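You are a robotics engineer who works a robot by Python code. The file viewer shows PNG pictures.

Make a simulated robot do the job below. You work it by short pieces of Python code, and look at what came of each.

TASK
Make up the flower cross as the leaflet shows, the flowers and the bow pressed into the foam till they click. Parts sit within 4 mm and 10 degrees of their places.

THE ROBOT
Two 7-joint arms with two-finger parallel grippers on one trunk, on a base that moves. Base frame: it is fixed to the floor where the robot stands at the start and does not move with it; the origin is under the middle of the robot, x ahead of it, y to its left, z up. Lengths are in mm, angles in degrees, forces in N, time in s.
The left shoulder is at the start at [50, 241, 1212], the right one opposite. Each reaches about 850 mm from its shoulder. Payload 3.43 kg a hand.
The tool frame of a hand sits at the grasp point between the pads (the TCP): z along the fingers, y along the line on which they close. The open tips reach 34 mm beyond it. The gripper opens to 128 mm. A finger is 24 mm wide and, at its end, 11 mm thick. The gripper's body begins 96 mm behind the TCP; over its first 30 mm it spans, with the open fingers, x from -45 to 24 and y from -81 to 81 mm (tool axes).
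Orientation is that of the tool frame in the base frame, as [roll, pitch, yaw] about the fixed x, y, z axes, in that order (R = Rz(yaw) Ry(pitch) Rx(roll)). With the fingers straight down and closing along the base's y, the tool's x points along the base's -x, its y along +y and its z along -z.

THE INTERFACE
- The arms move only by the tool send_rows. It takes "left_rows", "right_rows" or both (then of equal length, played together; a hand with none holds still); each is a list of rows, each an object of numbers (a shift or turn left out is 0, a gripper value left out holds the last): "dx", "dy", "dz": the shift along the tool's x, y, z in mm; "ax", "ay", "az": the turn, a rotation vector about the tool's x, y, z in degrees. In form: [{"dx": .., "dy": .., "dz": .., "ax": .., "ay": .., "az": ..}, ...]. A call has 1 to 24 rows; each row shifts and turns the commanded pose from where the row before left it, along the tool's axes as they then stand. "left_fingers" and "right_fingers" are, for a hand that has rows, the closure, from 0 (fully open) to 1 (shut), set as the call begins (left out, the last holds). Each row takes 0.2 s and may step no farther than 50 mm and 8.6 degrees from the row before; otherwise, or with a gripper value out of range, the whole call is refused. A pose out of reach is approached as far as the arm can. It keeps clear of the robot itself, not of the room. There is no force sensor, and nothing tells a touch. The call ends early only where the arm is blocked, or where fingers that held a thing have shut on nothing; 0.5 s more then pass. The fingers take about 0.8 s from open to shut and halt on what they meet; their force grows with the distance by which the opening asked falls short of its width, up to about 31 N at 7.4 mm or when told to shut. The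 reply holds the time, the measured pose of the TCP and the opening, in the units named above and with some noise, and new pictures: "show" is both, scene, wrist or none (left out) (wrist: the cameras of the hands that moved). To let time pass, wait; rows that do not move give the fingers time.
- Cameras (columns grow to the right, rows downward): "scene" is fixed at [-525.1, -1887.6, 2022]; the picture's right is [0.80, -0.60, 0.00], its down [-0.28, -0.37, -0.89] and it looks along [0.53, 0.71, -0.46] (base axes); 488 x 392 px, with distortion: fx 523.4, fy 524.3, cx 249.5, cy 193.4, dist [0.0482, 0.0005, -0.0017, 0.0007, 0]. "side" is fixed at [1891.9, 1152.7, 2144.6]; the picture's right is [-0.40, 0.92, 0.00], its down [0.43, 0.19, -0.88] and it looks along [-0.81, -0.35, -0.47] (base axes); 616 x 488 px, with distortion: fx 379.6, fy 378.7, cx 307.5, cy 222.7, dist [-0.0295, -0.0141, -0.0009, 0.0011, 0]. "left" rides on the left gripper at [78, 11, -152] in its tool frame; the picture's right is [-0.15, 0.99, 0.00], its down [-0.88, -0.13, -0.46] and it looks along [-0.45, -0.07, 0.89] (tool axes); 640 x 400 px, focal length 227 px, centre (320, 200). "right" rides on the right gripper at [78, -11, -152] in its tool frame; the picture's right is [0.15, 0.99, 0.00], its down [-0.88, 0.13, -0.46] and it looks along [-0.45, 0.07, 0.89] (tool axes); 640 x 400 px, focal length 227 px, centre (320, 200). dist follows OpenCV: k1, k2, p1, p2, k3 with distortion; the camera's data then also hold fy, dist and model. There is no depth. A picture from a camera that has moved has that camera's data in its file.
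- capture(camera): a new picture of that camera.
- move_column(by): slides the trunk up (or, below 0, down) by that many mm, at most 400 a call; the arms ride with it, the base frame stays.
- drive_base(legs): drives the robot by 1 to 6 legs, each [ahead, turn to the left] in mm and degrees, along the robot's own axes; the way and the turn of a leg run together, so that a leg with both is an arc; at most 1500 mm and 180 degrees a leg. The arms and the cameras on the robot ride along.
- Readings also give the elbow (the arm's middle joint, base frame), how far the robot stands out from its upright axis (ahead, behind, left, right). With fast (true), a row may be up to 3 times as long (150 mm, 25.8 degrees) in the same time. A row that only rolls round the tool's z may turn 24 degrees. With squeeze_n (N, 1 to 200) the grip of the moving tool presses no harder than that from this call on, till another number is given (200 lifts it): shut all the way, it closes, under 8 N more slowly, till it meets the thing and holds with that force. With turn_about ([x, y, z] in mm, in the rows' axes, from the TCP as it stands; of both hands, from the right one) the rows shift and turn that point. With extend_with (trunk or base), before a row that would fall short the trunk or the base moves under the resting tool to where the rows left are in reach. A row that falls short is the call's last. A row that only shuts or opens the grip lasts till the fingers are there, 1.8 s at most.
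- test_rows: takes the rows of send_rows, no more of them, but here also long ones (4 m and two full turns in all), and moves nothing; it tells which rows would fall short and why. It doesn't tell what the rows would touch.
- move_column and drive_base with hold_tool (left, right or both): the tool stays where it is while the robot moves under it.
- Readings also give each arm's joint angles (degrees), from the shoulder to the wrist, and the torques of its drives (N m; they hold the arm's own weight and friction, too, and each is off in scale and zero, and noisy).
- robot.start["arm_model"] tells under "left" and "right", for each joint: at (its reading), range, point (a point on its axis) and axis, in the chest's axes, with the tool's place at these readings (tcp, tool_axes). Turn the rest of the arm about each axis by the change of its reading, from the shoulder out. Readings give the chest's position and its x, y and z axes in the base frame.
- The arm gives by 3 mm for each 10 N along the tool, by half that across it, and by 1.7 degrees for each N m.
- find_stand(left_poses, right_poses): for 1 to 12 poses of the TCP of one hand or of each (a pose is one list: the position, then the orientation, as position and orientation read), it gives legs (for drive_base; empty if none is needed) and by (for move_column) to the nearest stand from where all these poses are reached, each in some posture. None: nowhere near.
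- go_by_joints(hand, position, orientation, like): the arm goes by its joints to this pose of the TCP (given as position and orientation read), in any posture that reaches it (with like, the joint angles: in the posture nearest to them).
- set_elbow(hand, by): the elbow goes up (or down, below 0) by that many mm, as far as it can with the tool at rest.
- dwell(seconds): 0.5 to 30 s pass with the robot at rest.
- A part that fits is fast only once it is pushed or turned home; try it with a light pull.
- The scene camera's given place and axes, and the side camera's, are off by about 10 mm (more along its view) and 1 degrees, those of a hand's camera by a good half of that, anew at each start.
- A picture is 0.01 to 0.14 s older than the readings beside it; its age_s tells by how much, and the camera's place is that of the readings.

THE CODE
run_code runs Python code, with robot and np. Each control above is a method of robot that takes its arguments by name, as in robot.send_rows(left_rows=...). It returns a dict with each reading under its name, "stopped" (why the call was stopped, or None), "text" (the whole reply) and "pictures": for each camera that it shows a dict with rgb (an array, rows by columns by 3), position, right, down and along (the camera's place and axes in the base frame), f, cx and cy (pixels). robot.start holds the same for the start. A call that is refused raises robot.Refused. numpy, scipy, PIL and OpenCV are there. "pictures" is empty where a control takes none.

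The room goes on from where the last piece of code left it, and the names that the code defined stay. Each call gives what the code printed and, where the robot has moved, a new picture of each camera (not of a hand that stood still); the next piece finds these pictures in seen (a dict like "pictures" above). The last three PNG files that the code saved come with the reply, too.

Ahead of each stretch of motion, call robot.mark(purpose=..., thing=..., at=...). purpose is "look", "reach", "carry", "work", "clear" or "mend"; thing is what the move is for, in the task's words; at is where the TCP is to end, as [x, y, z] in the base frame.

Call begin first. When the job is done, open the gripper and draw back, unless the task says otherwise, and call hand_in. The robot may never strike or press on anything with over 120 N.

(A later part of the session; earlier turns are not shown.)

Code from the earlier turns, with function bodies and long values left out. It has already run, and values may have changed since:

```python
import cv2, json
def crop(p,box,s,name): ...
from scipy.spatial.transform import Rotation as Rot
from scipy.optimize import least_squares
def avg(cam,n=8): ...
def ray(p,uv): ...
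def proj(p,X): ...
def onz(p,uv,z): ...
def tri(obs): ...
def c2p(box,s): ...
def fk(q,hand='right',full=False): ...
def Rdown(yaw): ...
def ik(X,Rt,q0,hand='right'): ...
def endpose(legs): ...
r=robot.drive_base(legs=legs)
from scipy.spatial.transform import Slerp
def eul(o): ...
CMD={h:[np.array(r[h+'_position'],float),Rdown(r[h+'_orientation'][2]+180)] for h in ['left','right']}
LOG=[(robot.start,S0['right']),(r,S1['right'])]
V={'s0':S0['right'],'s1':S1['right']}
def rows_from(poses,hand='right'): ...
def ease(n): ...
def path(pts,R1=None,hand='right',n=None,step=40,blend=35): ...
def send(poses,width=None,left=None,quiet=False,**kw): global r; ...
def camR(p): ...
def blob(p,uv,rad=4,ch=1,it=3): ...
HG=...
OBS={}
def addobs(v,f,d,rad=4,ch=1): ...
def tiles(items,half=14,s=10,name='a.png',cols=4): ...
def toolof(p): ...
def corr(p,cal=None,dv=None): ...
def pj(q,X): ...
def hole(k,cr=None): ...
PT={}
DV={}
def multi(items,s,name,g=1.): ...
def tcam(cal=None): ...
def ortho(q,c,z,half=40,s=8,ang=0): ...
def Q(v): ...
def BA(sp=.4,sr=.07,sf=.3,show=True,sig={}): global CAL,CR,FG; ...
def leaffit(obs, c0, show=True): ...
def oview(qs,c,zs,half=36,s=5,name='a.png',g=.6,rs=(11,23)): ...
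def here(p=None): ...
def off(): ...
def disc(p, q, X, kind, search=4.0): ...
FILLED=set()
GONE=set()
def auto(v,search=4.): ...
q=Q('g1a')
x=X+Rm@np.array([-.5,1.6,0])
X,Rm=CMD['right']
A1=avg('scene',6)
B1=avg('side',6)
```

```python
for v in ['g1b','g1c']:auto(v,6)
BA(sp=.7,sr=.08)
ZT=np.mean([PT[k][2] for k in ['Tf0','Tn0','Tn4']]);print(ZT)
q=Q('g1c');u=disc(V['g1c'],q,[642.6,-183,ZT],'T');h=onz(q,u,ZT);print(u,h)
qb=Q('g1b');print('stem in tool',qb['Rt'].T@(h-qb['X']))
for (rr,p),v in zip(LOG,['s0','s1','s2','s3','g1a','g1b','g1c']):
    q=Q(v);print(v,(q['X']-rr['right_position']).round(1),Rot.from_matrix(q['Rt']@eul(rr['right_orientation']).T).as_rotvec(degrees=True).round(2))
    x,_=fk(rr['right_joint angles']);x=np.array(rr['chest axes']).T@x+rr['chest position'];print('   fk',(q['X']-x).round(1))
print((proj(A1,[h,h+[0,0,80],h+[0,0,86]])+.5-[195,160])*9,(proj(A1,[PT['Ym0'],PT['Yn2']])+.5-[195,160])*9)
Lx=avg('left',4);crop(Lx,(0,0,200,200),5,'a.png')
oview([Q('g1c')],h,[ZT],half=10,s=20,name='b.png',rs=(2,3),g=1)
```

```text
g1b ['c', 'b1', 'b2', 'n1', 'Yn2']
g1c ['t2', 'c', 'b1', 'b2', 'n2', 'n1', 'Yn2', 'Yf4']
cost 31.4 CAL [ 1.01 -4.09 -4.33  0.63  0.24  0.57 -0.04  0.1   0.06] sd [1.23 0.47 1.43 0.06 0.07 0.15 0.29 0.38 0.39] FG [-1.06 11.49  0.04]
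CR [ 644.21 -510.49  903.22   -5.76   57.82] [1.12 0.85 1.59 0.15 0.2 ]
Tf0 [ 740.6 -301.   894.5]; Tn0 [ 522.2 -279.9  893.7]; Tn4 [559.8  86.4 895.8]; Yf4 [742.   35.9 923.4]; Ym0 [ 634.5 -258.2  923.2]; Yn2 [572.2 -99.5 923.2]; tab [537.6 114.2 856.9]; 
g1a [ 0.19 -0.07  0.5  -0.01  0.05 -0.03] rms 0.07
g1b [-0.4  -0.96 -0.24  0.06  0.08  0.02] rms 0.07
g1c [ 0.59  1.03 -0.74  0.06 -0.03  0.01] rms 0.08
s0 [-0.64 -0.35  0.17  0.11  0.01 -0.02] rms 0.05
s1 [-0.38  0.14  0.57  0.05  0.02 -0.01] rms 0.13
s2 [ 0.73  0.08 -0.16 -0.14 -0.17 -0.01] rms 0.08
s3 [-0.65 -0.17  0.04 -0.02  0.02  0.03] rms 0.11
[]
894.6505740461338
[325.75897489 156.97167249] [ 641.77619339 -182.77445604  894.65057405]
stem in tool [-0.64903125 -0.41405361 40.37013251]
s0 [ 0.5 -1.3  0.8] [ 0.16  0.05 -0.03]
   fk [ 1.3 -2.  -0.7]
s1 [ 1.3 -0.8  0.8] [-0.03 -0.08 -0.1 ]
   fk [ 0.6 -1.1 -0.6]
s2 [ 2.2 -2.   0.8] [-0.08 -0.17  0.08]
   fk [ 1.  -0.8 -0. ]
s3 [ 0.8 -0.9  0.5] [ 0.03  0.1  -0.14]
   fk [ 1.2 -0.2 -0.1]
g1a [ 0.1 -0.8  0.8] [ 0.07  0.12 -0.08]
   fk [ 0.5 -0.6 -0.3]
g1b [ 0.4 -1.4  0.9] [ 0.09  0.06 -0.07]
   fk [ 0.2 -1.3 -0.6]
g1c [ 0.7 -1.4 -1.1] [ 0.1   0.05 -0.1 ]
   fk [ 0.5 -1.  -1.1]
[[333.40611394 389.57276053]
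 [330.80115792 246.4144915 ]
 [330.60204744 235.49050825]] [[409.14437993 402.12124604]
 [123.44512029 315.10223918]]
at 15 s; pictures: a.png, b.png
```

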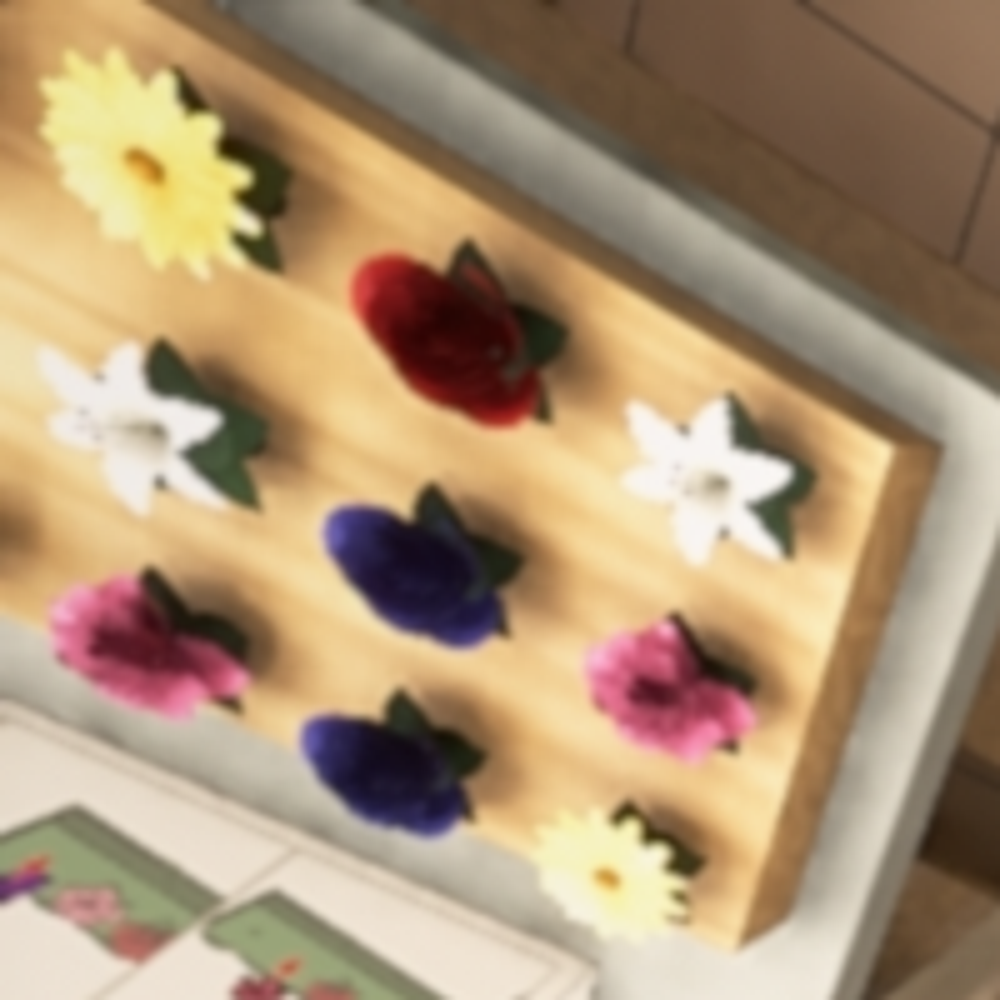

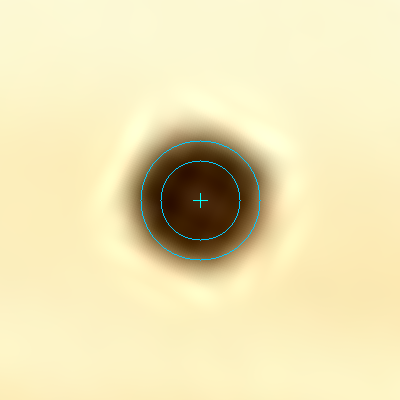

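```python
PT['hm1']=h.copy();OBS[('g1c','hm1')]=u
ST=np.array([-.65,-.2,40.4])
def over(k,h,Rm):return hole(k)+[0,0,h]-Rm@ST
Rm=CMD['right'][1]
t=over('c',38,Rm)-[2,-1,1.5]
ps=path([[t[0],t[1],1010],t],blend=50)
print(robot.test_rows(right_rows=rows_from(ps))['text'])
send(ps)
V['p1a']=avg('right',4);auto('p1a',6);BA(sp=.7,sr=.08)
q=Q('p1a');print('tip err',q['X']+q['Rt']@(ST+[0,0,28])-hole('c'),'off',q['X']-CMD['right'][0])
```

```text
every row is in reach
t 17.5 cmd [ 641.8 -508.9  980.1] meas [643.1, -506.8, 980.6] [-179.9, 0.2, 144.2] w 48.1 q [ -27.   75.   39.  106. -100.  105. -119.] tq [5.95, 10.27, 5.81, 1.93, -0.12, -0.04, -0.12] chest [161.0, -109.9, 1213.7]
p1a ['t2', 't1', 'b2', 'b3', 'b4', 'b5', 'n2', 'n1', 'f2', 'Ym0']
cost 36.4 CAL [ 1.44 -4.31 -4.57  0.6   0.26  0.49 -0.03  0.17  0.08] sd [0.9  0.4  1.41 0.05 0.07 0.11 0.28 0.31 0.31] FG [-0.66 11.5   0.1 ]
CR [ 644.38 -510.82  902.81   -5.67   57.9 ] [0.83 0.57 1.48 0.11 0.13]
Tf0 [ 740.6 -300.9  894.1]; Tn0 [ 521.9 -280.   893.3]; Tn4 [558.9  86.7 895.6]; Yf4 [741.8  36.9 922.8]; Ym0 [ 634.  -258.2  922.9]; Yn2 [571.7 -99.2 922.8]; tab [536.6 114.6 856.7]; 
g1a [ 0.2  -0.04  0.34 -0.03  0.05 -0.03] rms 0.07
g1b [-0.38 -0.93 -0.4   0.05  0.08  0.03] rms 0.08
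g1c [ 0.59  1.04 -0.8   0.04 -0.03  0.02] rms 0.09
p1a [-0.42  0.11  0.55  0.1  -0.   -0.02] rms 0.08
s0 [-0.74 -0.88  0.29  0.09  0.01 -0.03] rms 0.06
s1 [-0.11  0.04  0.57  0.04  0.   -0.01] rms 0.13
s2 [ 0.9   0.01 -0.24 -0.16 -0.18 -0.  ] rms 0.08
s3 [-0.64 -0.13 -0.07 -0.04  0.02  0.03] rms 0.1
[]
tip err [-0.00935508  2.80005755  9.27198287] off [1.99992375 1.6635927  0.35351797]
at 17 s; pictures: scene, right, side
```

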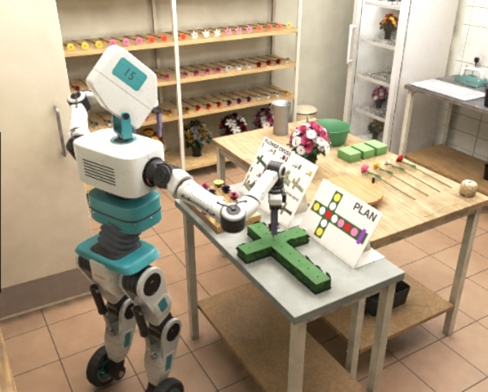

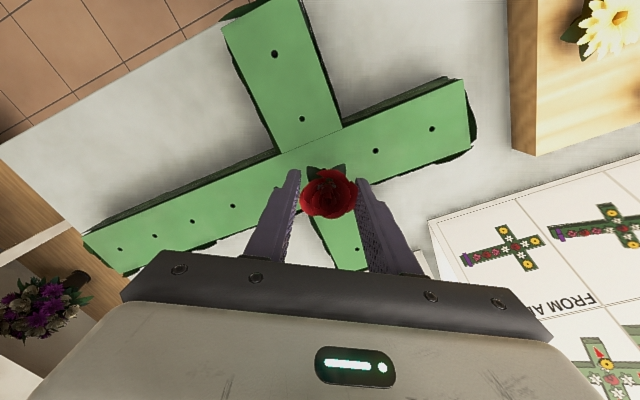

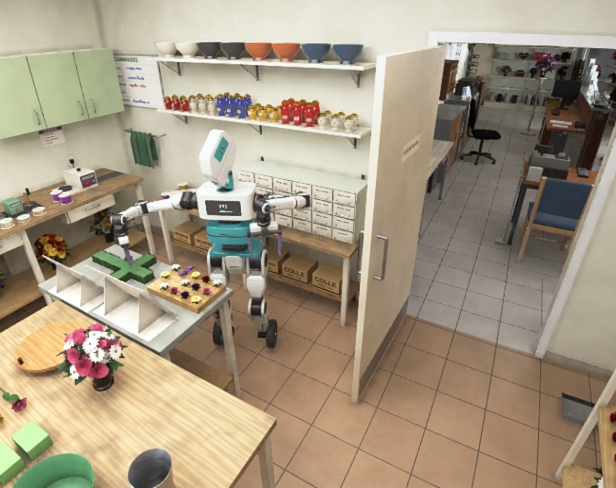

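```python
def stem(vb,vc,hk):
    ZT=np.mean([PT[k][2] for k in ['Tf0','Tn0','Tn4']])
    h=PT[hk] if sum(k==hk for v,k in OBS)>2 else onz(Q(vc),OBS[(vc,hk)],ZT);qb=Q(vb);return qb['Rt'].T@(h-qb['X'])
ST=stem('g1b','g1c','hm1');print(ST)
def tiperr(v,k):
    q=Q(v);return q['X']+q['Rt']@(ST+[0,0,28])-hole(k)
e=tiperr('p1a','c');print(e)
X,Rm=CMD['right'];x=X-[e[0],e[1],0]
send([(x-[0,0,2],Rm),(x-[0,0,5],Rm)])
V['p1b']=avg('right',4);auto('p1b',6);BA(sp=.7,sr=.08,show=False);print(tiperr('p1b','c'),Q('p1b')['X']-CMD['right'][0])
A1=avg('scene',6);B1=avg('side',6)
multi([(A1,(250,205,300,255)),(B1,(105,235,155,285))],12,'b.png')
```

```text
[-0.28782652 -0.45570886 40.53575572]
[-0.45235942  2.8046496   9.13518985]
t 18.3 cmd [ 642.3 -511.8  975.1] meas [643.6, -510.4, 975.7] [-179.9, 0.2, 144.2] w 48.1 q [ -27.   74.   39.  105. -101.  104. -120.] tq [5.18, 10.5, 5.8, 2.01, -0.13, -0.15, -0.15] chest [161.1, -109.9, 1213.7]
p1b ['t2', 't1', 'b2', 'b3', 'b4', 'b5', 'n2', 'n1']
[ 0.98411432 -0.54110156  4.62726736] [2.64970746 0.86002574 0.64738807]
at 18 s; pictures: scene, right, side, b.png
```

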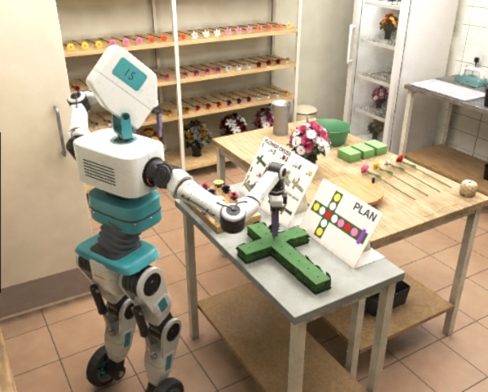

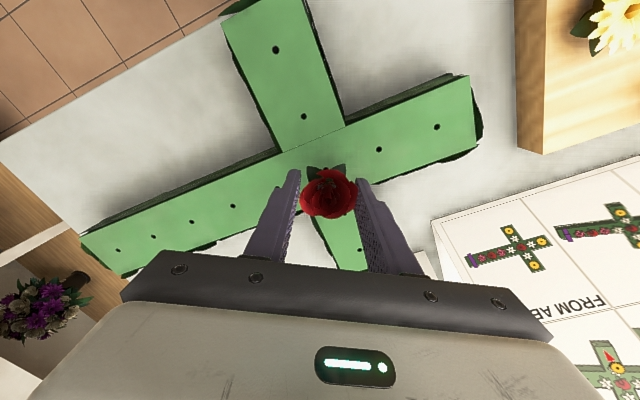

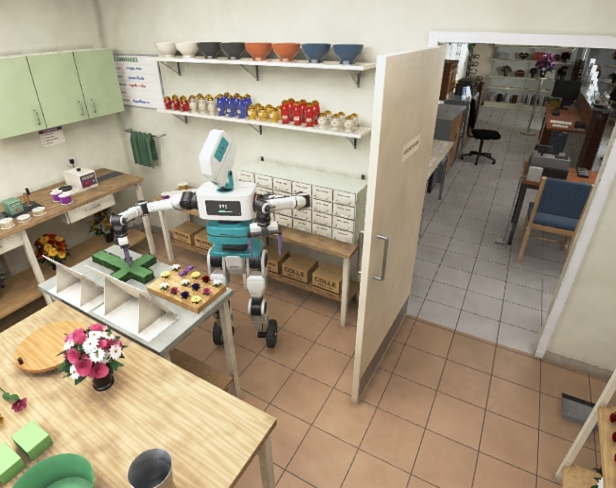

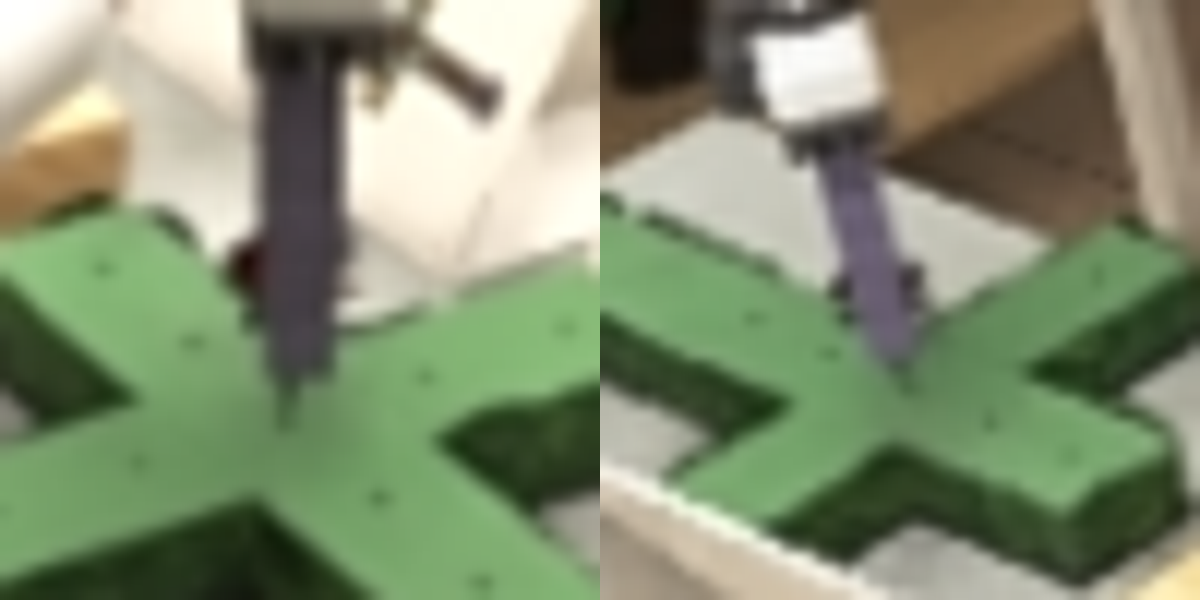

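```python
def slip(a,b,box=(308,176,348,212)):
    f=lambda p:cv2.GaussianBlur(p['rgb'].astype(np.float32),(0,0),.8)
    ia,ib=f(V[a]),f(V[b]);m=12;t=ia[box[1]:box[3],box[0]:box[2]];w=ib[box[1]-m:box[3]+m,box[0]-m:box[2]+m]
    c=cv2.matchTemplate(cv2.resize(w,None,fx=5,fy=5,interpolation=cv2.INTER_CUBIC),cv2.resize(t,None,fx=5,fy=5,interpolation=cv2.INTER_CUBIC),cv2.TM_CCOEFF_NORMED)
    _,mx,_,l=cv2.minMaxLoc(c);return np.array(l)/5-m,round(mx,2)
def loc(v,keep=False,search=6):
    # pose of one view from the known marks
    V[v]=avg('right',4);DV.pop(v,None)
    x,_=fk(r['right_joint angles']);x=np.array(r['chest axes']).T@x+r['chest position']
    m=(np.array(r['right_position'])+[.9,-1.1,.4]+x+[.7,-.9,-.5]-2*toolof(V[v])[0])/3
    DV[v]=np.r_[m,0,0,0];auto(v,search)
    ks=[k for vv,k in OBS if vv==v]
    if ks:
        W=np.array([hole(k) if k in HG else PT[k] for k in ks]);U=np.array([OBS[(v,k)] for k in ks]);sg=np.array([.4 if k[0]=='Y' else .15 for k in ks])[:,None]
        s=least_squares(lambda d:np.r_[np.ravel((pj(corr(V[v],dv=d),W)-U)/sg),(d[:3]-m)/.6,d[3:]/.09],DV[v],loss='soft_l1',f_scale=2);DV[v]=s.x
        print('  res',np.abs(pj(Q(v),W)-U).max().round(2),'dv',(s.x-np.r_[m,0,0,0]).round(2),end=' ')
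    if not keep:
        for k in ks:OBS.pop((v,k))
    print('off',(Q(v)['X']-CMD['right'][0]).round(1));return Q(v)
X,Rm=CMD['right'];x=X+[-.8,.5,0]
robot.mark(purpose='work',thing='red flower',at=[644,-510,943])
send([(x-[0,0,d],Rm) for d in (2,5,9,13)])
loc('p1c');print(tiperr('p1c','c'),slip('g1b','p1c'))
```

```text
t 19.4 cmd [ 641.5 -511.3  962.1] meas [643.3, -508.8, 962.0] [-179.8, 0.2, 144.2] w 48.1 q [ -28.   74.   38.  105. -102.  102. -120.] tq [6.2, 11.37, 5.57, 1.78, 0.2, -0.36, -0.12] chest [161.0, -110.1, 1213.7]
p1c ['t2', 't1', 'b2', 'b3', 'b4', 'b5', 'n2', 'n1', 'f1']
  res 0.25 dv [-0.23 -0.26  0.38  0.15 -0.01 -0.1 ] off [1.9 0.8 0.7]
[-0.61556623 -0.16819212 -8.33561635] (array([0.2, 0.2]), 0.94)
at 19 s; pictures: scene, right, side
```

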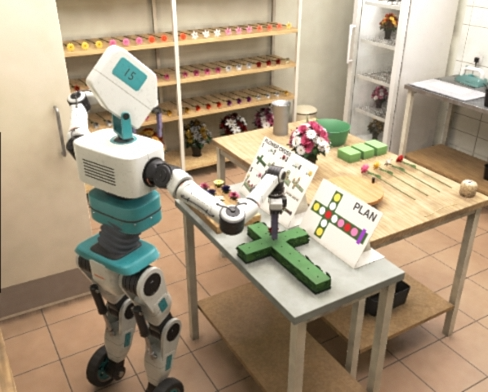

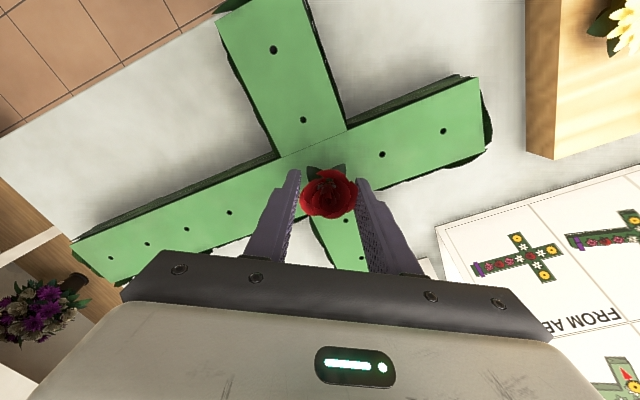

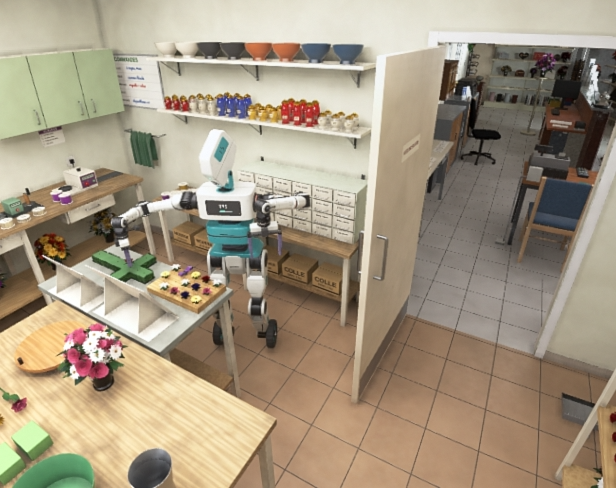

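```python
def force(ra,rb):
    # change of the force on the hand between two readings, from the joint torques
    x,Rt,pts,ax=fk(rb['right_joint angles'],full=True);J=np.cross(ax,x+Rt@[0,0,30]-pts)
    dt=np.array(rb['right_joint torques'])-ra['right_joint torques'];w=1/np.array([.5,.5,.25,.25,.1,.1,.1])
    return (-np.array(rb['chest axes']).T@np.linalg.lstsq(J*w[:,None],dt*w,rcond=None)[0]).round(1)
r0=r
X,Rm=CMD['right'];x=X+[.3,0,0]
send([(x-[0,0,d],Rm) for d in (4,9,14,18,21,22)])
loc('p1d');print(tiperr('p1d','c'),slip('p1c','p1d'),force(r0,r))
```

```text
t 20.8 cmd [ 641.8 -511.3  940.1] meas [643.0, -509.3, 943.4] [-179.6, 0.1, 144.2] w 48.1 q [ -28.   73.   35.  105. -103.  100. -120.] tq [5.06, 9.94, 3.97, 1.69, 0.45, -0.79, -0.07] chest [160.6, -109.8, 1213.8]
p1d ['t2', 't1', 'b2', 'b3', 'b4', 'b5', 'n2', 'n1', 'f1']
  res 0.16 dv [-0.43 -0.07 -0.14  0.02  0.03 -0.04] off [1.8 0.5 3.5]
[ -0.3775826   -0.72701657 -27.51990801] (array([0.2, 0. ]), 0.97) [-0. -0.  0.]
at 21 s; pictures: scene, right, side
```

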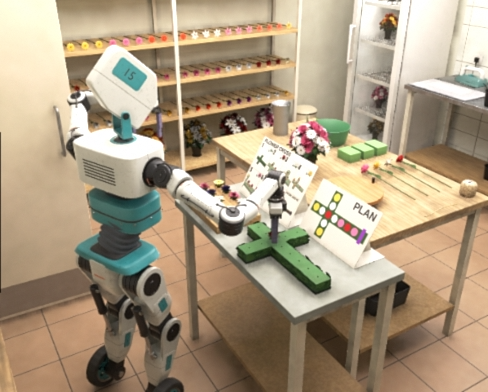

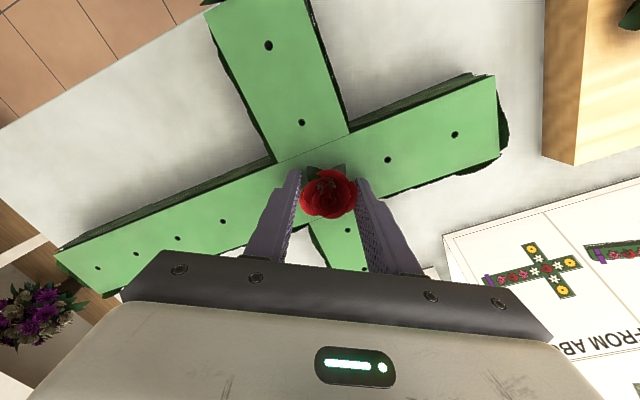

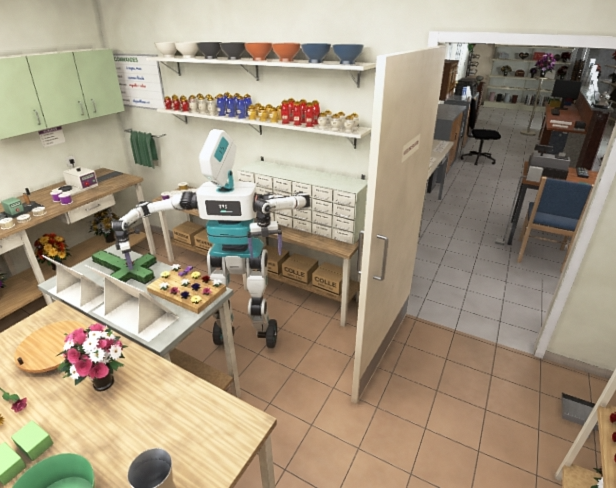

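```python
def force(ra,rb):
    x,Rt,pts,ax=fk(rb['right_joint angles'],full=True);J=np.cross(ax,x+Rt@[0,0,30]-pts)/1000
    dt=np.array(rb['right_joint torques'])-ra['right_joint torques'];w=1/np.array([.5,.5,.25,.25,.1,.1,.1])
    return (-np.array(rb['chest axes']).T@np.linalg.lstsq(J*w[:,None],dt*w,rcond=None)[0]).round(1)
print(force(r0,r))
X,Rm=CMD['right']
send([(X-[0,0,d],Rm) for d in (2,4,5)])
loc('p1e');print(tiperr('p1e','c'),slip('p1c','p1e'),force(r0,r))
```

```text
[-1.1 -1.5  5.9]
t 21.8 cmd [ 641.8 -511.3  935.1] meas [643.0, -509.2, 943.4] [-179.6, 0.2, 144.2] w 48.1 q [ -28.   73.   35.  105. -103.   99. -120.] tq [2.9, 7.5, 2.09, 1.89, 0.36, -1.26, -0.11] chest [160.9, -108.3, 1213.6]
p1e ['t2', 't1', 'b2', 'b3', 'b4', 'b5', 'n2', 'n1', 'f1']
  res 0.19 dv [-0.9  -0.45 -0.05  0.02  0.03 -0.07] off [1.8 0.5 8.5]
[ -0.35054624  -0.76483866 -27.55919081] (array([0., 0.]), 0.98) [-2.7 -2.2 13.7]
at 22 s; pictures: scene, side
```

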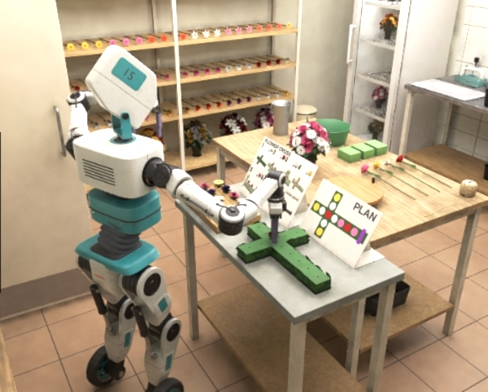

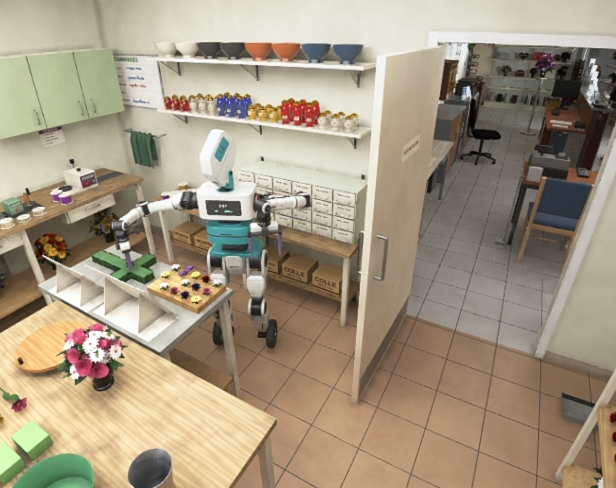

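```python
X,Rm=CMD['right']
send([(X+[0,0,d],Rm) for d in (4,8,10.8)])
loc('p1f');print(tiperr('p1f','c'),slip('p1c','p1f'),force(r0,r))
```

```text
t 22.8 cmd [ 641.8 -511.3  945.9] meas [642.9, -509.4, 946.0] [-179.9, 0.2, 144.2] w 48.1 q [ -28.   73.   36.  105. -103.  100. -120.] tq [6.32, 11.05, 6.01, 2.11, 0.32, -0.31, -0.19] chest [161.2, -110.0, 1213.1]
p1f ['t2', 't1', 'b2', 'b3', 'b4', 'b5', 'n2', 'n1', 'f1']
  res 0.1 dv [ 0.16  0.05 -1.03 -0.04 -0.01  0.01] off [ 2.2  0.8 -0.8]
[  0.17036467  -0.32864031 -26.04940639] (array([ 0.2, -0.2]), 0.98) [ 0.4 -0.4 -1.3]
at 23 s; pictures: scene, right, side
```

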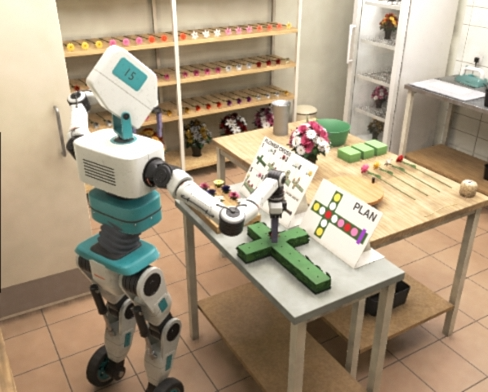

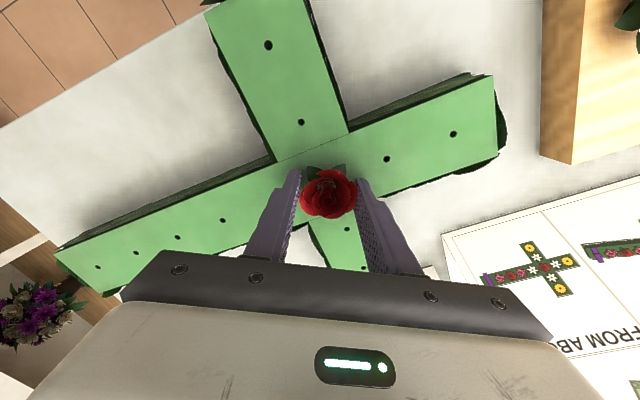

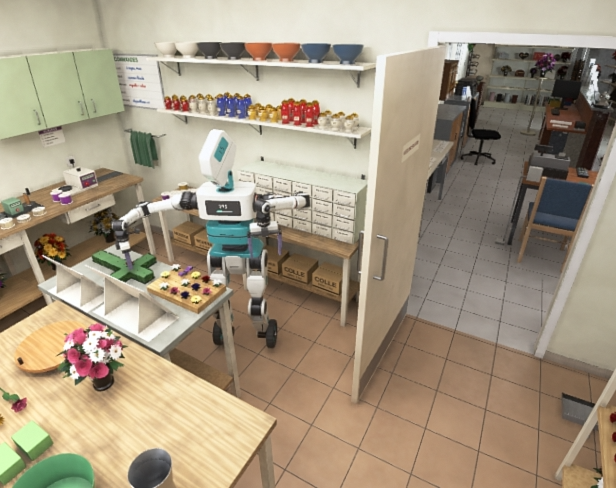

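```python
def holes_in(v):
    q=Q(v);d={}
    for k in HG:
        if k in FILLED:continue
        u=disc(V[v],q,hole(k),'F',5)
        if u is not None:d[k]=u
    return d
def pnp(v,k,w=10):
    d=holes_in(v);W=np.array([hole(kk) for kk in d]);U=np.array(list(d.values()));d0=DV[v].copy()
    s=least_squares(lambda x:np.r_[np.ravel(pj(corr(V[v],dv=x),W)-U)/.1,(x-d0)/([.6*w]*3+[.1*w]*3)],d0)
    q=corr(V[v],dv=s.x);return (q['X']+q['Rt']@ST-hole(k)).round(2),Rot.from_matrix(q['Rt']@CMD['right'][1].T).as_rotvec(degrees=True).round(2)
for v in ['p1c','p1d','p1e','p1f']:print(v,pnp(v,'c'))
def flow(a,b,pts):
    g=lambda v:cv2.cvtColor(V[v]['rgb'],cv2.COLOR_RGB2GRAY)
    p=np.array(pts,np.float32)[:,None];n,st,_=cv2.calcOpticalFlowPyrLK(g(a),g(b),p,None,winSize=(21,21),maxLevel=1);return (n-p)[:,0]
da,db=holes_in('p1e'),holes_in('p1f');q=Q('p1e')
for k in da:print(k,(db[k]-da[k]).round(2),'per mm up',(pj(q,hole(k)-[0,0,1])-pj(q,hole(k))).round(2))
pts=[(575,165),(543,156),(441,234),(532,248),(570,263),(488,281),(570,338),(328,194)]
for p_,f_,z in zip(pts,flow('p1e','p1f',pts),[894,857,860,885,905,905,970,930]):
    X=onz(q,p_,z);print(p_,f_.round(2),(pj(q,X-[0,0,1])-pj(q,X)).round(2))
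```

```text
p1c (array([-0.61, -0.11, 19.75]), array([-0.15,  0.02,  0.08]))
p1d (array([-0.35, -0.55,  0.47]), array([-0.35,  0.14,  0.08]))
p1e (array([-0.33, -0.55,  0.44]), array([-0.44,  0.1 ,  0.09]))
p1f (array([ 0.1 , -0.18,  1.91]), array([-0.31, -0.17,  0.15]))
t2 [-1.59 -0.62] per mm up [-0.61 -0.23]
t1 [-1.02 -0.78] per mm up [-0.28 -0.33]
b2 [-0.24 -0.93] per mm up [ 0.38 -0.52]
b3 [-0.14 -0.86] per mm up [ 0.53 -0.56]
b4 [-0.12 -0.76] per mm up [ 0.65 -0.59]
b5 [-0.24 -0.72] per mm up [ 0.75 -0.61]
n2 [-0.26 -0.2 ] per mm up [0.3  0.21]
n1 [-0.55 -0.24] per mm up [ 0.11 -0.18]
f1 [-0.59 -1.09] per mm up [-0.09 -0.54]
(575, 165) [-2.85 -0.83] [-1.06 -0.34]
(543, 156) [-2.81 -0.78] [-0.8  -0.26]
(441, 234) [-1.31 -0.9 ] [-0.36 -0.46]
(532, 248) [-2.06 -1.32] [-0.7  -0.55]
(570, 263) [-2.53 -1.55] [-0.88 -0.64]
(488, 281) [-1.6  -0.95] [-0.55 -0.66]
(570, 338) [-2.52 -2.36] [-1.07 -1.1 ]
(328, 194) [ 0.05 -0.1 ] [-0.02 -0.52]
at 23 s; pictures: none, as the robot has not moved
```

```python
X,Rm=CMD['right']
send([(X+[0,0,d],Rm) for d in (1.5,3)])
loc('p1g');print(tiperr('p1g','c'),slip('p1c','p1g'),force(r0,r));print(pnp('p1g','c'))
def cmp(a,b):
    da,db=holes_in(a),holes_in(b);q=Q(a)
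    for k in da:
        if k in db:print(k,(db[k]-da[k]).round(2),'per mm up',(pj(q,hole(k)-[0,0,1])-pj(q,hole(k))).round(2))
cmp('p1f','p1g')
print(flow('p1f','p1g',pts).round(2))
```

```text
t 23.4 cmd [ 641.8 -511.3  948.9] meas [641.2, -509.5, 948.7] [180.0, 0.3, 144.2] w 48.1 q [ -28.   73.   36.  105. -103.  101. -120.] tq [5.5, 10.43, 5.89, 2.46, 0.37, -0.12, -0.11] chest [161.4, -110.3, 1213.2]
p1g ['t2', 't1', 'b2', 'b3', 'b4', 'b5', 'n2', 'n1', 'f1']
  res 0.12 dv [ 0.59  0.09  0.04  0.09 -0.05 -0.15] off [2.1 0.8 0.3]
[  0.04491418  -0.20956    -21.8936462 ] (array([0.2, 0. ]), 0.98) [ 1.2 -0.5 -1.1]
(array([-0.05, -0.13,  6.15]), array([-0.19, -0.27,  0.1 ]))
t2 [-2.66 -0.85] per mm up [-0.6  -0.23]
t1 [-1.21 -1.33] per mm up [-0.28 -0.33]
b2 [ 1.52 -1.86] per mm up [ 0.38 -0.51]
b3 [ 2.09 -1.9 ] per mm up [ 0.53 -0.55]
b4 [ 2.63 -1.9 ] per mm up [ 0.65 -0.58]
b5 [ 2.89 -1.96] per mm up [ 0.75 -0.61]
n2 [1.13 1.18] per mm up [0.29 0.21]
n1 [ 0.35 -0.55] per mm up [ 0.1  -0.18]
f1 [-0.31 -2.27] per mm up [-0.09 -0.54]
[[-4.74 -1.42]
 [-3.31 -0.75]
 [-1.73 -2.26]
 [-3.44 -2.78]
 [-4.35 -3.21]
 [-2.7  -2.66]
 [-4.82 -5.3 ]
 [-0.05 -0.03]]
at 23 s; pictures: scene, right, side
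```

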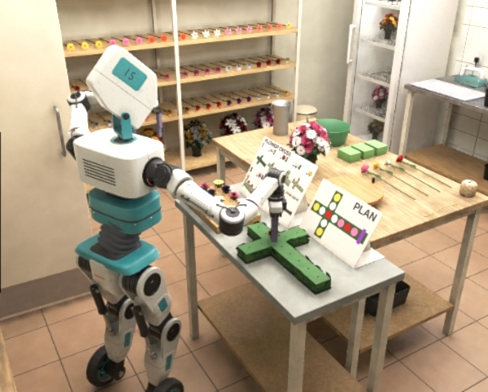

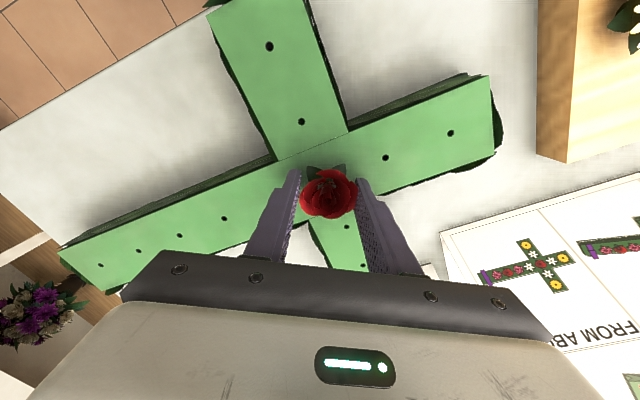

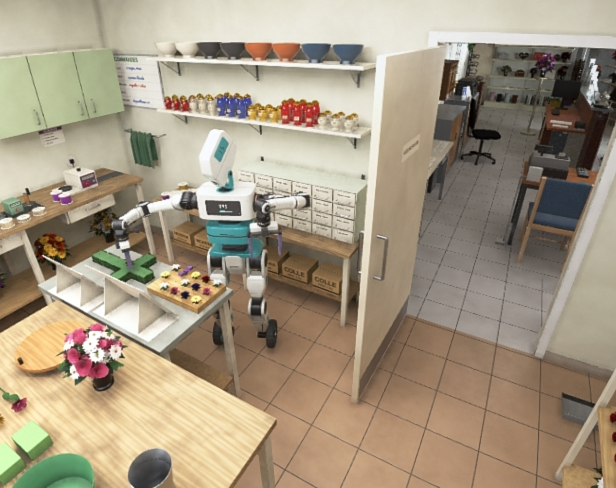

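```python
robot.mark(purpose='mend',thing='red flower',at=[644,-510,943])
X,Rm=CMD['right']
zs=[955,966,974,975,972,966,958,950,943,938,934,931,929,929]
send([(np.array([X[0],X[1],z]),Rm) for z in zs],squeeze_n=200,width=0)
loc('p1h');print(slip('p1c','p1h'),force(r0,r));print(pnp('p1h','c'))
```

```text
t 26.3 cmd [ 641.8 -511.3  929. ] meas [642.5, -510.3, 942.7] [-179.7, 0.6, 144.2] w 48.1 q [ -28.   73.   35.  105. -104.   99. -120.] tq [-0.65, 3.86, -1.24, 0.93, 0.6, -1.28, -0.13] chest [159.4, -108.9, 1213.5]
p1h ['t2', 't1', 'b2', 'b3', 'b4', 'b5', 'n2', 'n1', 'f1']
  res 0.17 dv [-0.32  0.55  0.52  0.08  0.   -0.03] off [ 1.7  0.5 14.5]
(array([0.2, 0. ]), 0.97) [-2.6 -2.7 25.3]
(array([-0.16, -0.65,  0.4 ]), array([-0.58, -0.46,  0.16]))
at 26 s; pictures: scene, right, side
```

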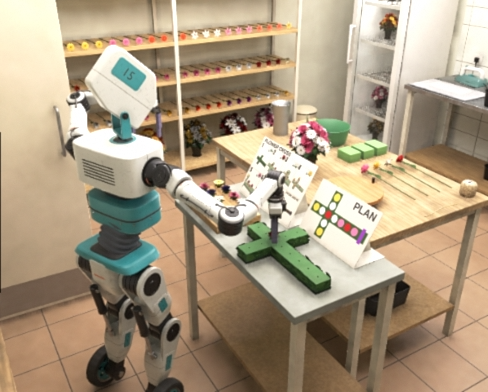

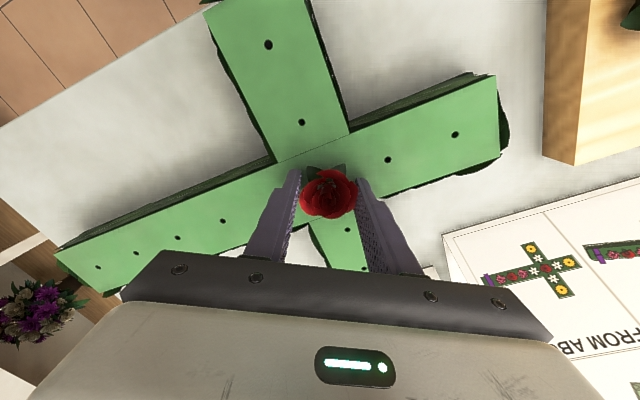

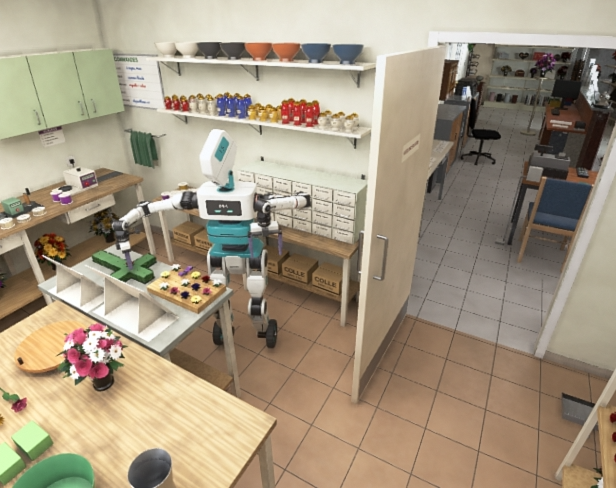

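```python
robot.mark(purpose='work',thing='red flower',at=[644,-510,944])
X,Rm=CMD['right']
send([(np.array([X[0],X[1],z]),Rm) for z in [935,941,944.5,945.9]])
loc('p1i');print(slip('p1c','p1i'),force(r0,r));print(pnp('p1i','c'));cmp('p1f','p1i');print(flow('p1f','p1i',pts).round(2))
```

```text
t 27.2 cmd [ 641.8 -511.3  945.9] meas [642.6, -510.4, 942.7] [-179.7, 0.3, 144.1] w 48.1 q [ -28.   73.   35.  105. -104.  100. -120.] tq [7.73, 12.61, 7.51, 2.72, 0.35, -0.15, -0.04] chest [160.9, -109.8, 1211.5]
p1i ['t2', 't1', 'b2', 'b3', 'b4', 'b5', 'n2', 'n1', 'f1']
  res 0.17 dv [-0.28  0.54  0.53 -0.    0.    0.05] off [ 1.9  0.4 -2.4]
(array([0.2, 0. ]), 0.97) [ 1.  -0.4 -7.1]
(array([-0.21, -0.56,  0.37]), array([-0.34, -0.1 ,  0.17]))
t2 [1.46 0.64] per mm up [-0.6  -0.23]
t1 [1.02 0.69] per mm up [-0.28 -0.33]
b2 [-0.07  0.87] per mm up [ 0.38 -0.51]
b3 [-0.35  0.86] per mm up [ 0.53 -0.55]
b4 [-0.49  0.85] per mm up [ 0.65 -0.58]
b5 [-0.63  0.86] per mm up [ 0.75 -0.61]
n2 [ 0.25 -0.19] per mm up [0.29 0.21]
n1 [0.55 0.15] per mm up [ 0.1  -0.18]
f1 [0.43 0.97] per mm up [-0.09 -0.54]
[[ 2.27  0.86]
 [ 2.16  0.83]
 [ 0.69  0.75]
 [ 1.41  1.06]
 [ 1.8   1.24]
 [ 1.11  0.81]
 [ 1.68  1.8 ]
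 [-0.06  0.05]]
at 27 s; pictures: scene, side
```

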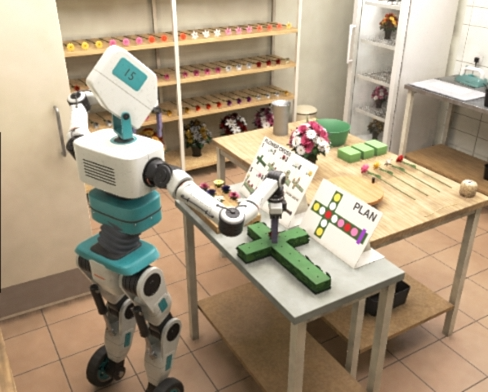

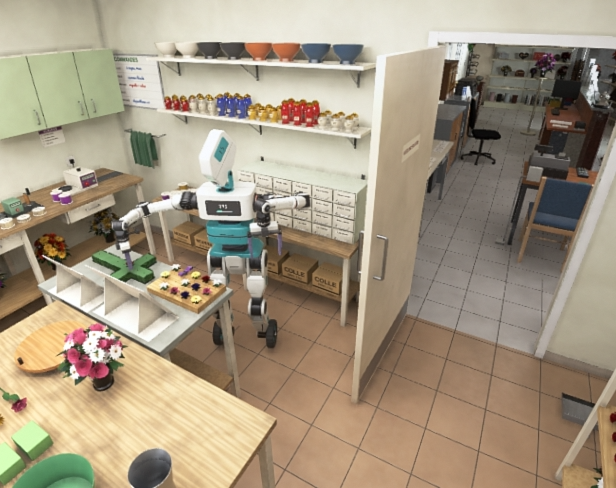

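```python
robot.mark(purpose='clear',thing='red flower',at=[644,-510,990])
send([tuple(CMD['right'])],width=62)
FILLED.add('c')
def slot(row,col):
    a=np.array([7.58,75.68,0]);b=np.array([77.5,-7.6,0]);return np.array([641.4,-182.6,894.3])+a*(col-1)+b*('nmf'.index(row)-1)
def to_tray(row,col,yaw,zh=982):
    Rm=Rdown(yaw);t=slot(row,col)-Rm@np.array([-.6,0,0])-[2,1,0];t[2]=zh;X=CMD['right'][0]
    return path([[X[0],X[1],1005],[t[0],t[1],1005],t],Rm,blend=30)
ps=to_tray('n',3,-60);print(len(ps),robot.test_rows(right_rows=rows_from(ps))['text'])
for a in [('n',4,-66),('f',4,-36),('f',4,-66),('m',4,-66),('n',0,-36)]:
    print(a,robot.test_rows(right_rows=rows_from(to_tray(*a)))['text'])
```

```text
t 28.0 cmd [ 641.8 -511.3  945.9] meas [643.4, -509.6, 946.9] [-180.0, 0.1, 144.0] w 62.1 q [ -28.   73.   36.  105. -103.  100. -120.] tq [5.38, 10.41, 5.5, 1.88, -0.05, -0.11, -0.16] chest [160.7, -109.4, 1211.9]
16 every row is in reach
('n', 4, -66) every row is in reach
('f', 4, -36) every row is in reach
('f', 4, -66) every row is in reach
('m', 4, -66) every row is in reach
('n', 0, -36) every row is in reach
at 28 s; pictures: scene, right, side
```

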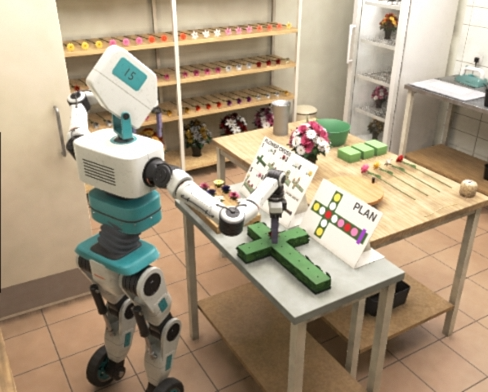

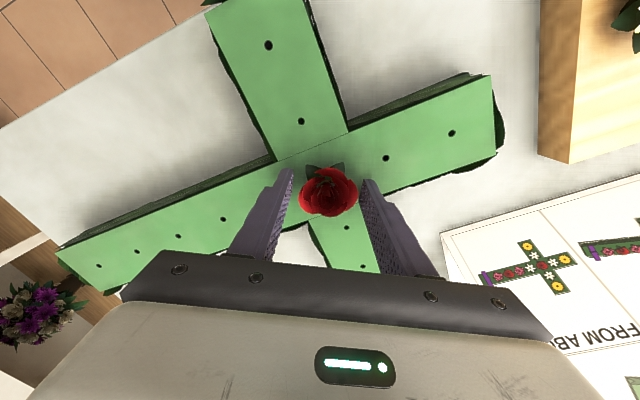

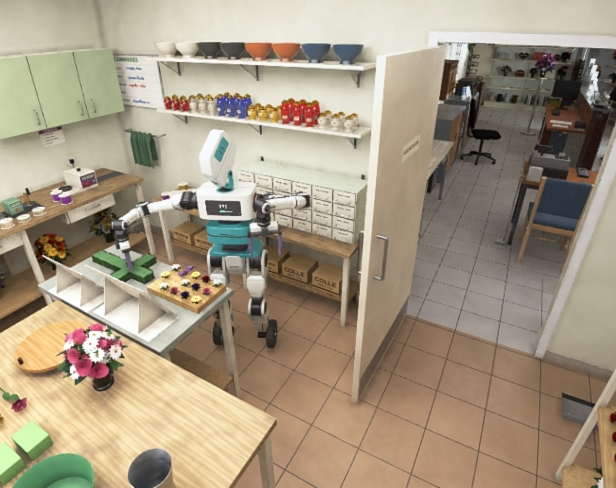

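```python
def arc(t,R1,ztop,zc0,zc1=None,vmax=46,b=70):
    X,R0=CMD['right'];t=np.array(t,float);zc1=t[2] if zc1 is None else zc1
    d=np.r_[(t-X)[:2],0];Lh=np.linalg.norm(d);d/=Lh;b=min(b,Lh/2)
    a0=np.r_[X[:2],max(zc0,X[2])];a1=np.r_[X[:2],ztop];c1=np.r_[t[:2],ztop];c0=np.r_[t[:2],zc1]
    bz=lambda p,q,w:[(1-u)**2*p+2*u*(1-u)*q+u*u*w for u in np.linspace(0,1,20)]
    D=np.array([X]+bz(a0,a1,a1+d*b)+bz(c1-d*b,c1,c0)+[t]);s=np.r_[0,np.cumsum(np.linalg.norm(np.diff(D,axis=0),axis=1)+1e-9)]
    ang=np.degrees(Rot.from_matrix(R0.T@R1).magnitude());vmax=min(vmax,8.3*Lh/max(ang,1e-6))
    ss=np.linspace(0,s[-1],2000);v=np.minimum(vmax,np.minimum(np.sqrt(25+20*ss),np.sqrt(16+16*(s[-1]-ss))));T=np.r_[0,np.cumsum(np.diff(ss)/v[1:])]
    n=int(np.ceil(T[-1]));si=np.interp(np.arange(1,n+1)/n*T[-1],T,ss);sl=Slerp([0,1],Rot.from_matrix([R0,R1]));out=[]
    for u in si:
        p=np.array([np.interp(u,s,D[:,k]) for k in range(3)]);out.append((p,sl(np.clip((p-X)@d/Lh,0,1)).as_matrix()))
    return out
GX=np.array([-.6,0,40.5])
def reach(row,col,yaw,thing,v):
    Rm=Rdown(yaw);g=slot(row,col)-Rm@GX;t=g-[2,1,0];t[2]=974
    robot.mark(purpose='reach',thing=thing,at=[float(a) for a in g.round()])
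    send(arc(t,Rm,1008,980),width=62)
    q=loc(v,keep=True);print('err',(q['X']+q['Rt']@GX-slot(row,col)).round(1))
reach('n',3,-60,'red flower','g2h')
```

```text
t 32.7 cmd [576.8 -24.1 974. ] meas [577.1, -23.5, 974.4] [179.9, 0.2, 120.2] w 62.1 q [ 80.  22. -78. 102. -98. 100. -23.] tq [14.56, 0.4, 6.09, 1.59, 0.03, -0.16, -0.15] chest [160.6, -109.4, 1211.9]
g2h ['Yf4']
  res 0.36 dv [ 0.58  0.48  0.62  0.02 -0.05  0.02] off [2.  0.7 0.8]
err [ 0.2 -0.4 40. ]
at 33 s; pictures: scene, right, side
```

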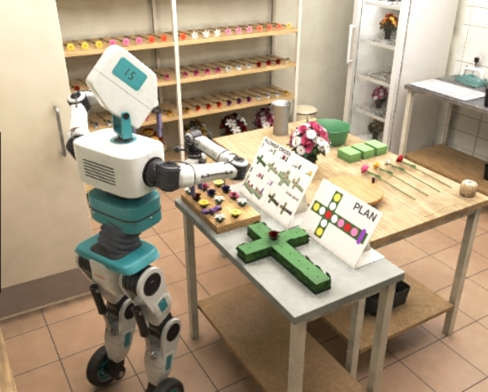

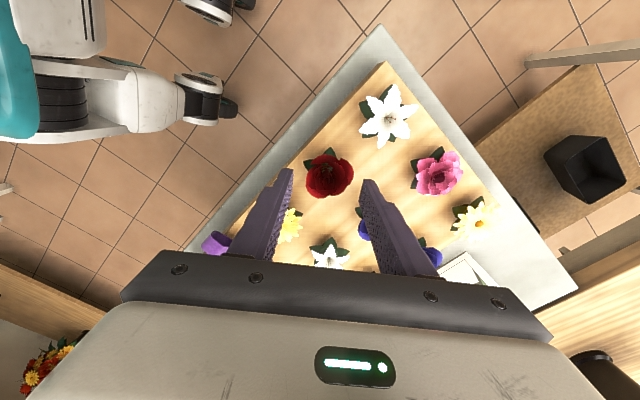

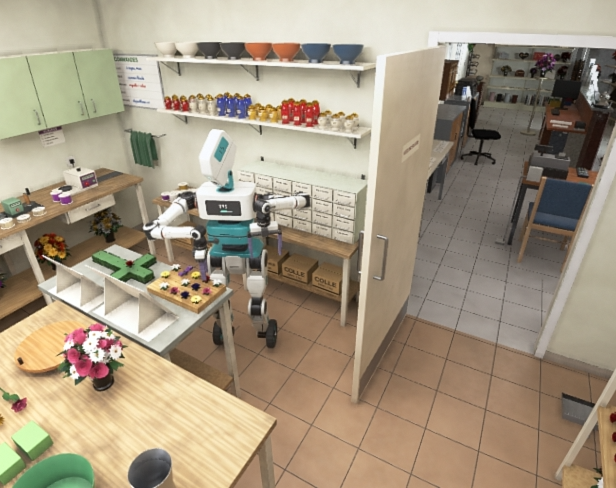

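```python
def grip(row,col,vh,vb):
    global ST
    q=Q(vh);e=q['X']+q['Rt']@GX-slot(row,col);X,Rm=CMD['right']
    assert np.hypot(*e[:2])<5
    send([(X-[e[0]*a,e[1]*a,e[2]*u],Rm) for a,u in [(.7,.15),(1,.45),(1,.75),(1,.93),(1,1)]],quiet=True)
    q=loc(vb+'0');e=q['Rt'].T@(slot(row,col)-q['X']);print('before',e.round(2))
    X,Rm=CMD['right'];dy=e[1]+.3
    if abs(dy)>1.2:send([(X+Rm@[0,dy*.8,0],Rm)]*4,width=0,squeeze_n=31)
    else:send([(X,Rm)],width=0,squeeze_n=31)
    q=loc(vb,keep=True);ST=q['Rt'].T@(slot(row,col)-q['X']);print('stem in tool',ST.round(2))
def held(v,name='a.png',zs=(12,20,31)):
    q=dict(tcam(),rgb=V[v]['rgb']);oview([q],ST,zs,name=name,rs=(11,24),g=1)
grip('n',3,'g2h','g2b')
oview([dict(tcam(),rgb=V[v]['rgb']) for v in ['g1b','g2b']],[-.3,-.4],[12,20,31],rs=(11,24))
```

```text
g2b0 ['Yf4']
  res 0.37 dv [ 0.73  0.57  1.07  0.02 -0.06  0.02] off [2.3 0.5 1.9]
before [-0.34 -0.11 41.59]
t 35.3 cmd [576.6 -23.7 934. ] meas [577.5, -22.9, 934.3] [179.8, 0.1, 120.2] w 46.4 q [  76.   23.  -81.  101. -102.   96.  -24.] tq [13.98, -0.05, 5.89, 1.69, -0.04, -0.15, -0.12] chest [160.6, -109.4, 1212.0]
g2b ['Yf4']
  res 0.4 dv [ 0.6   0.91  0.83  0.02 -0.05  0.03] off [2.6 0.5 1.3]
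stem in tool [-0.13 -0.35 40.94]
at 35 s; pictures: scene, right, side, a.png
```

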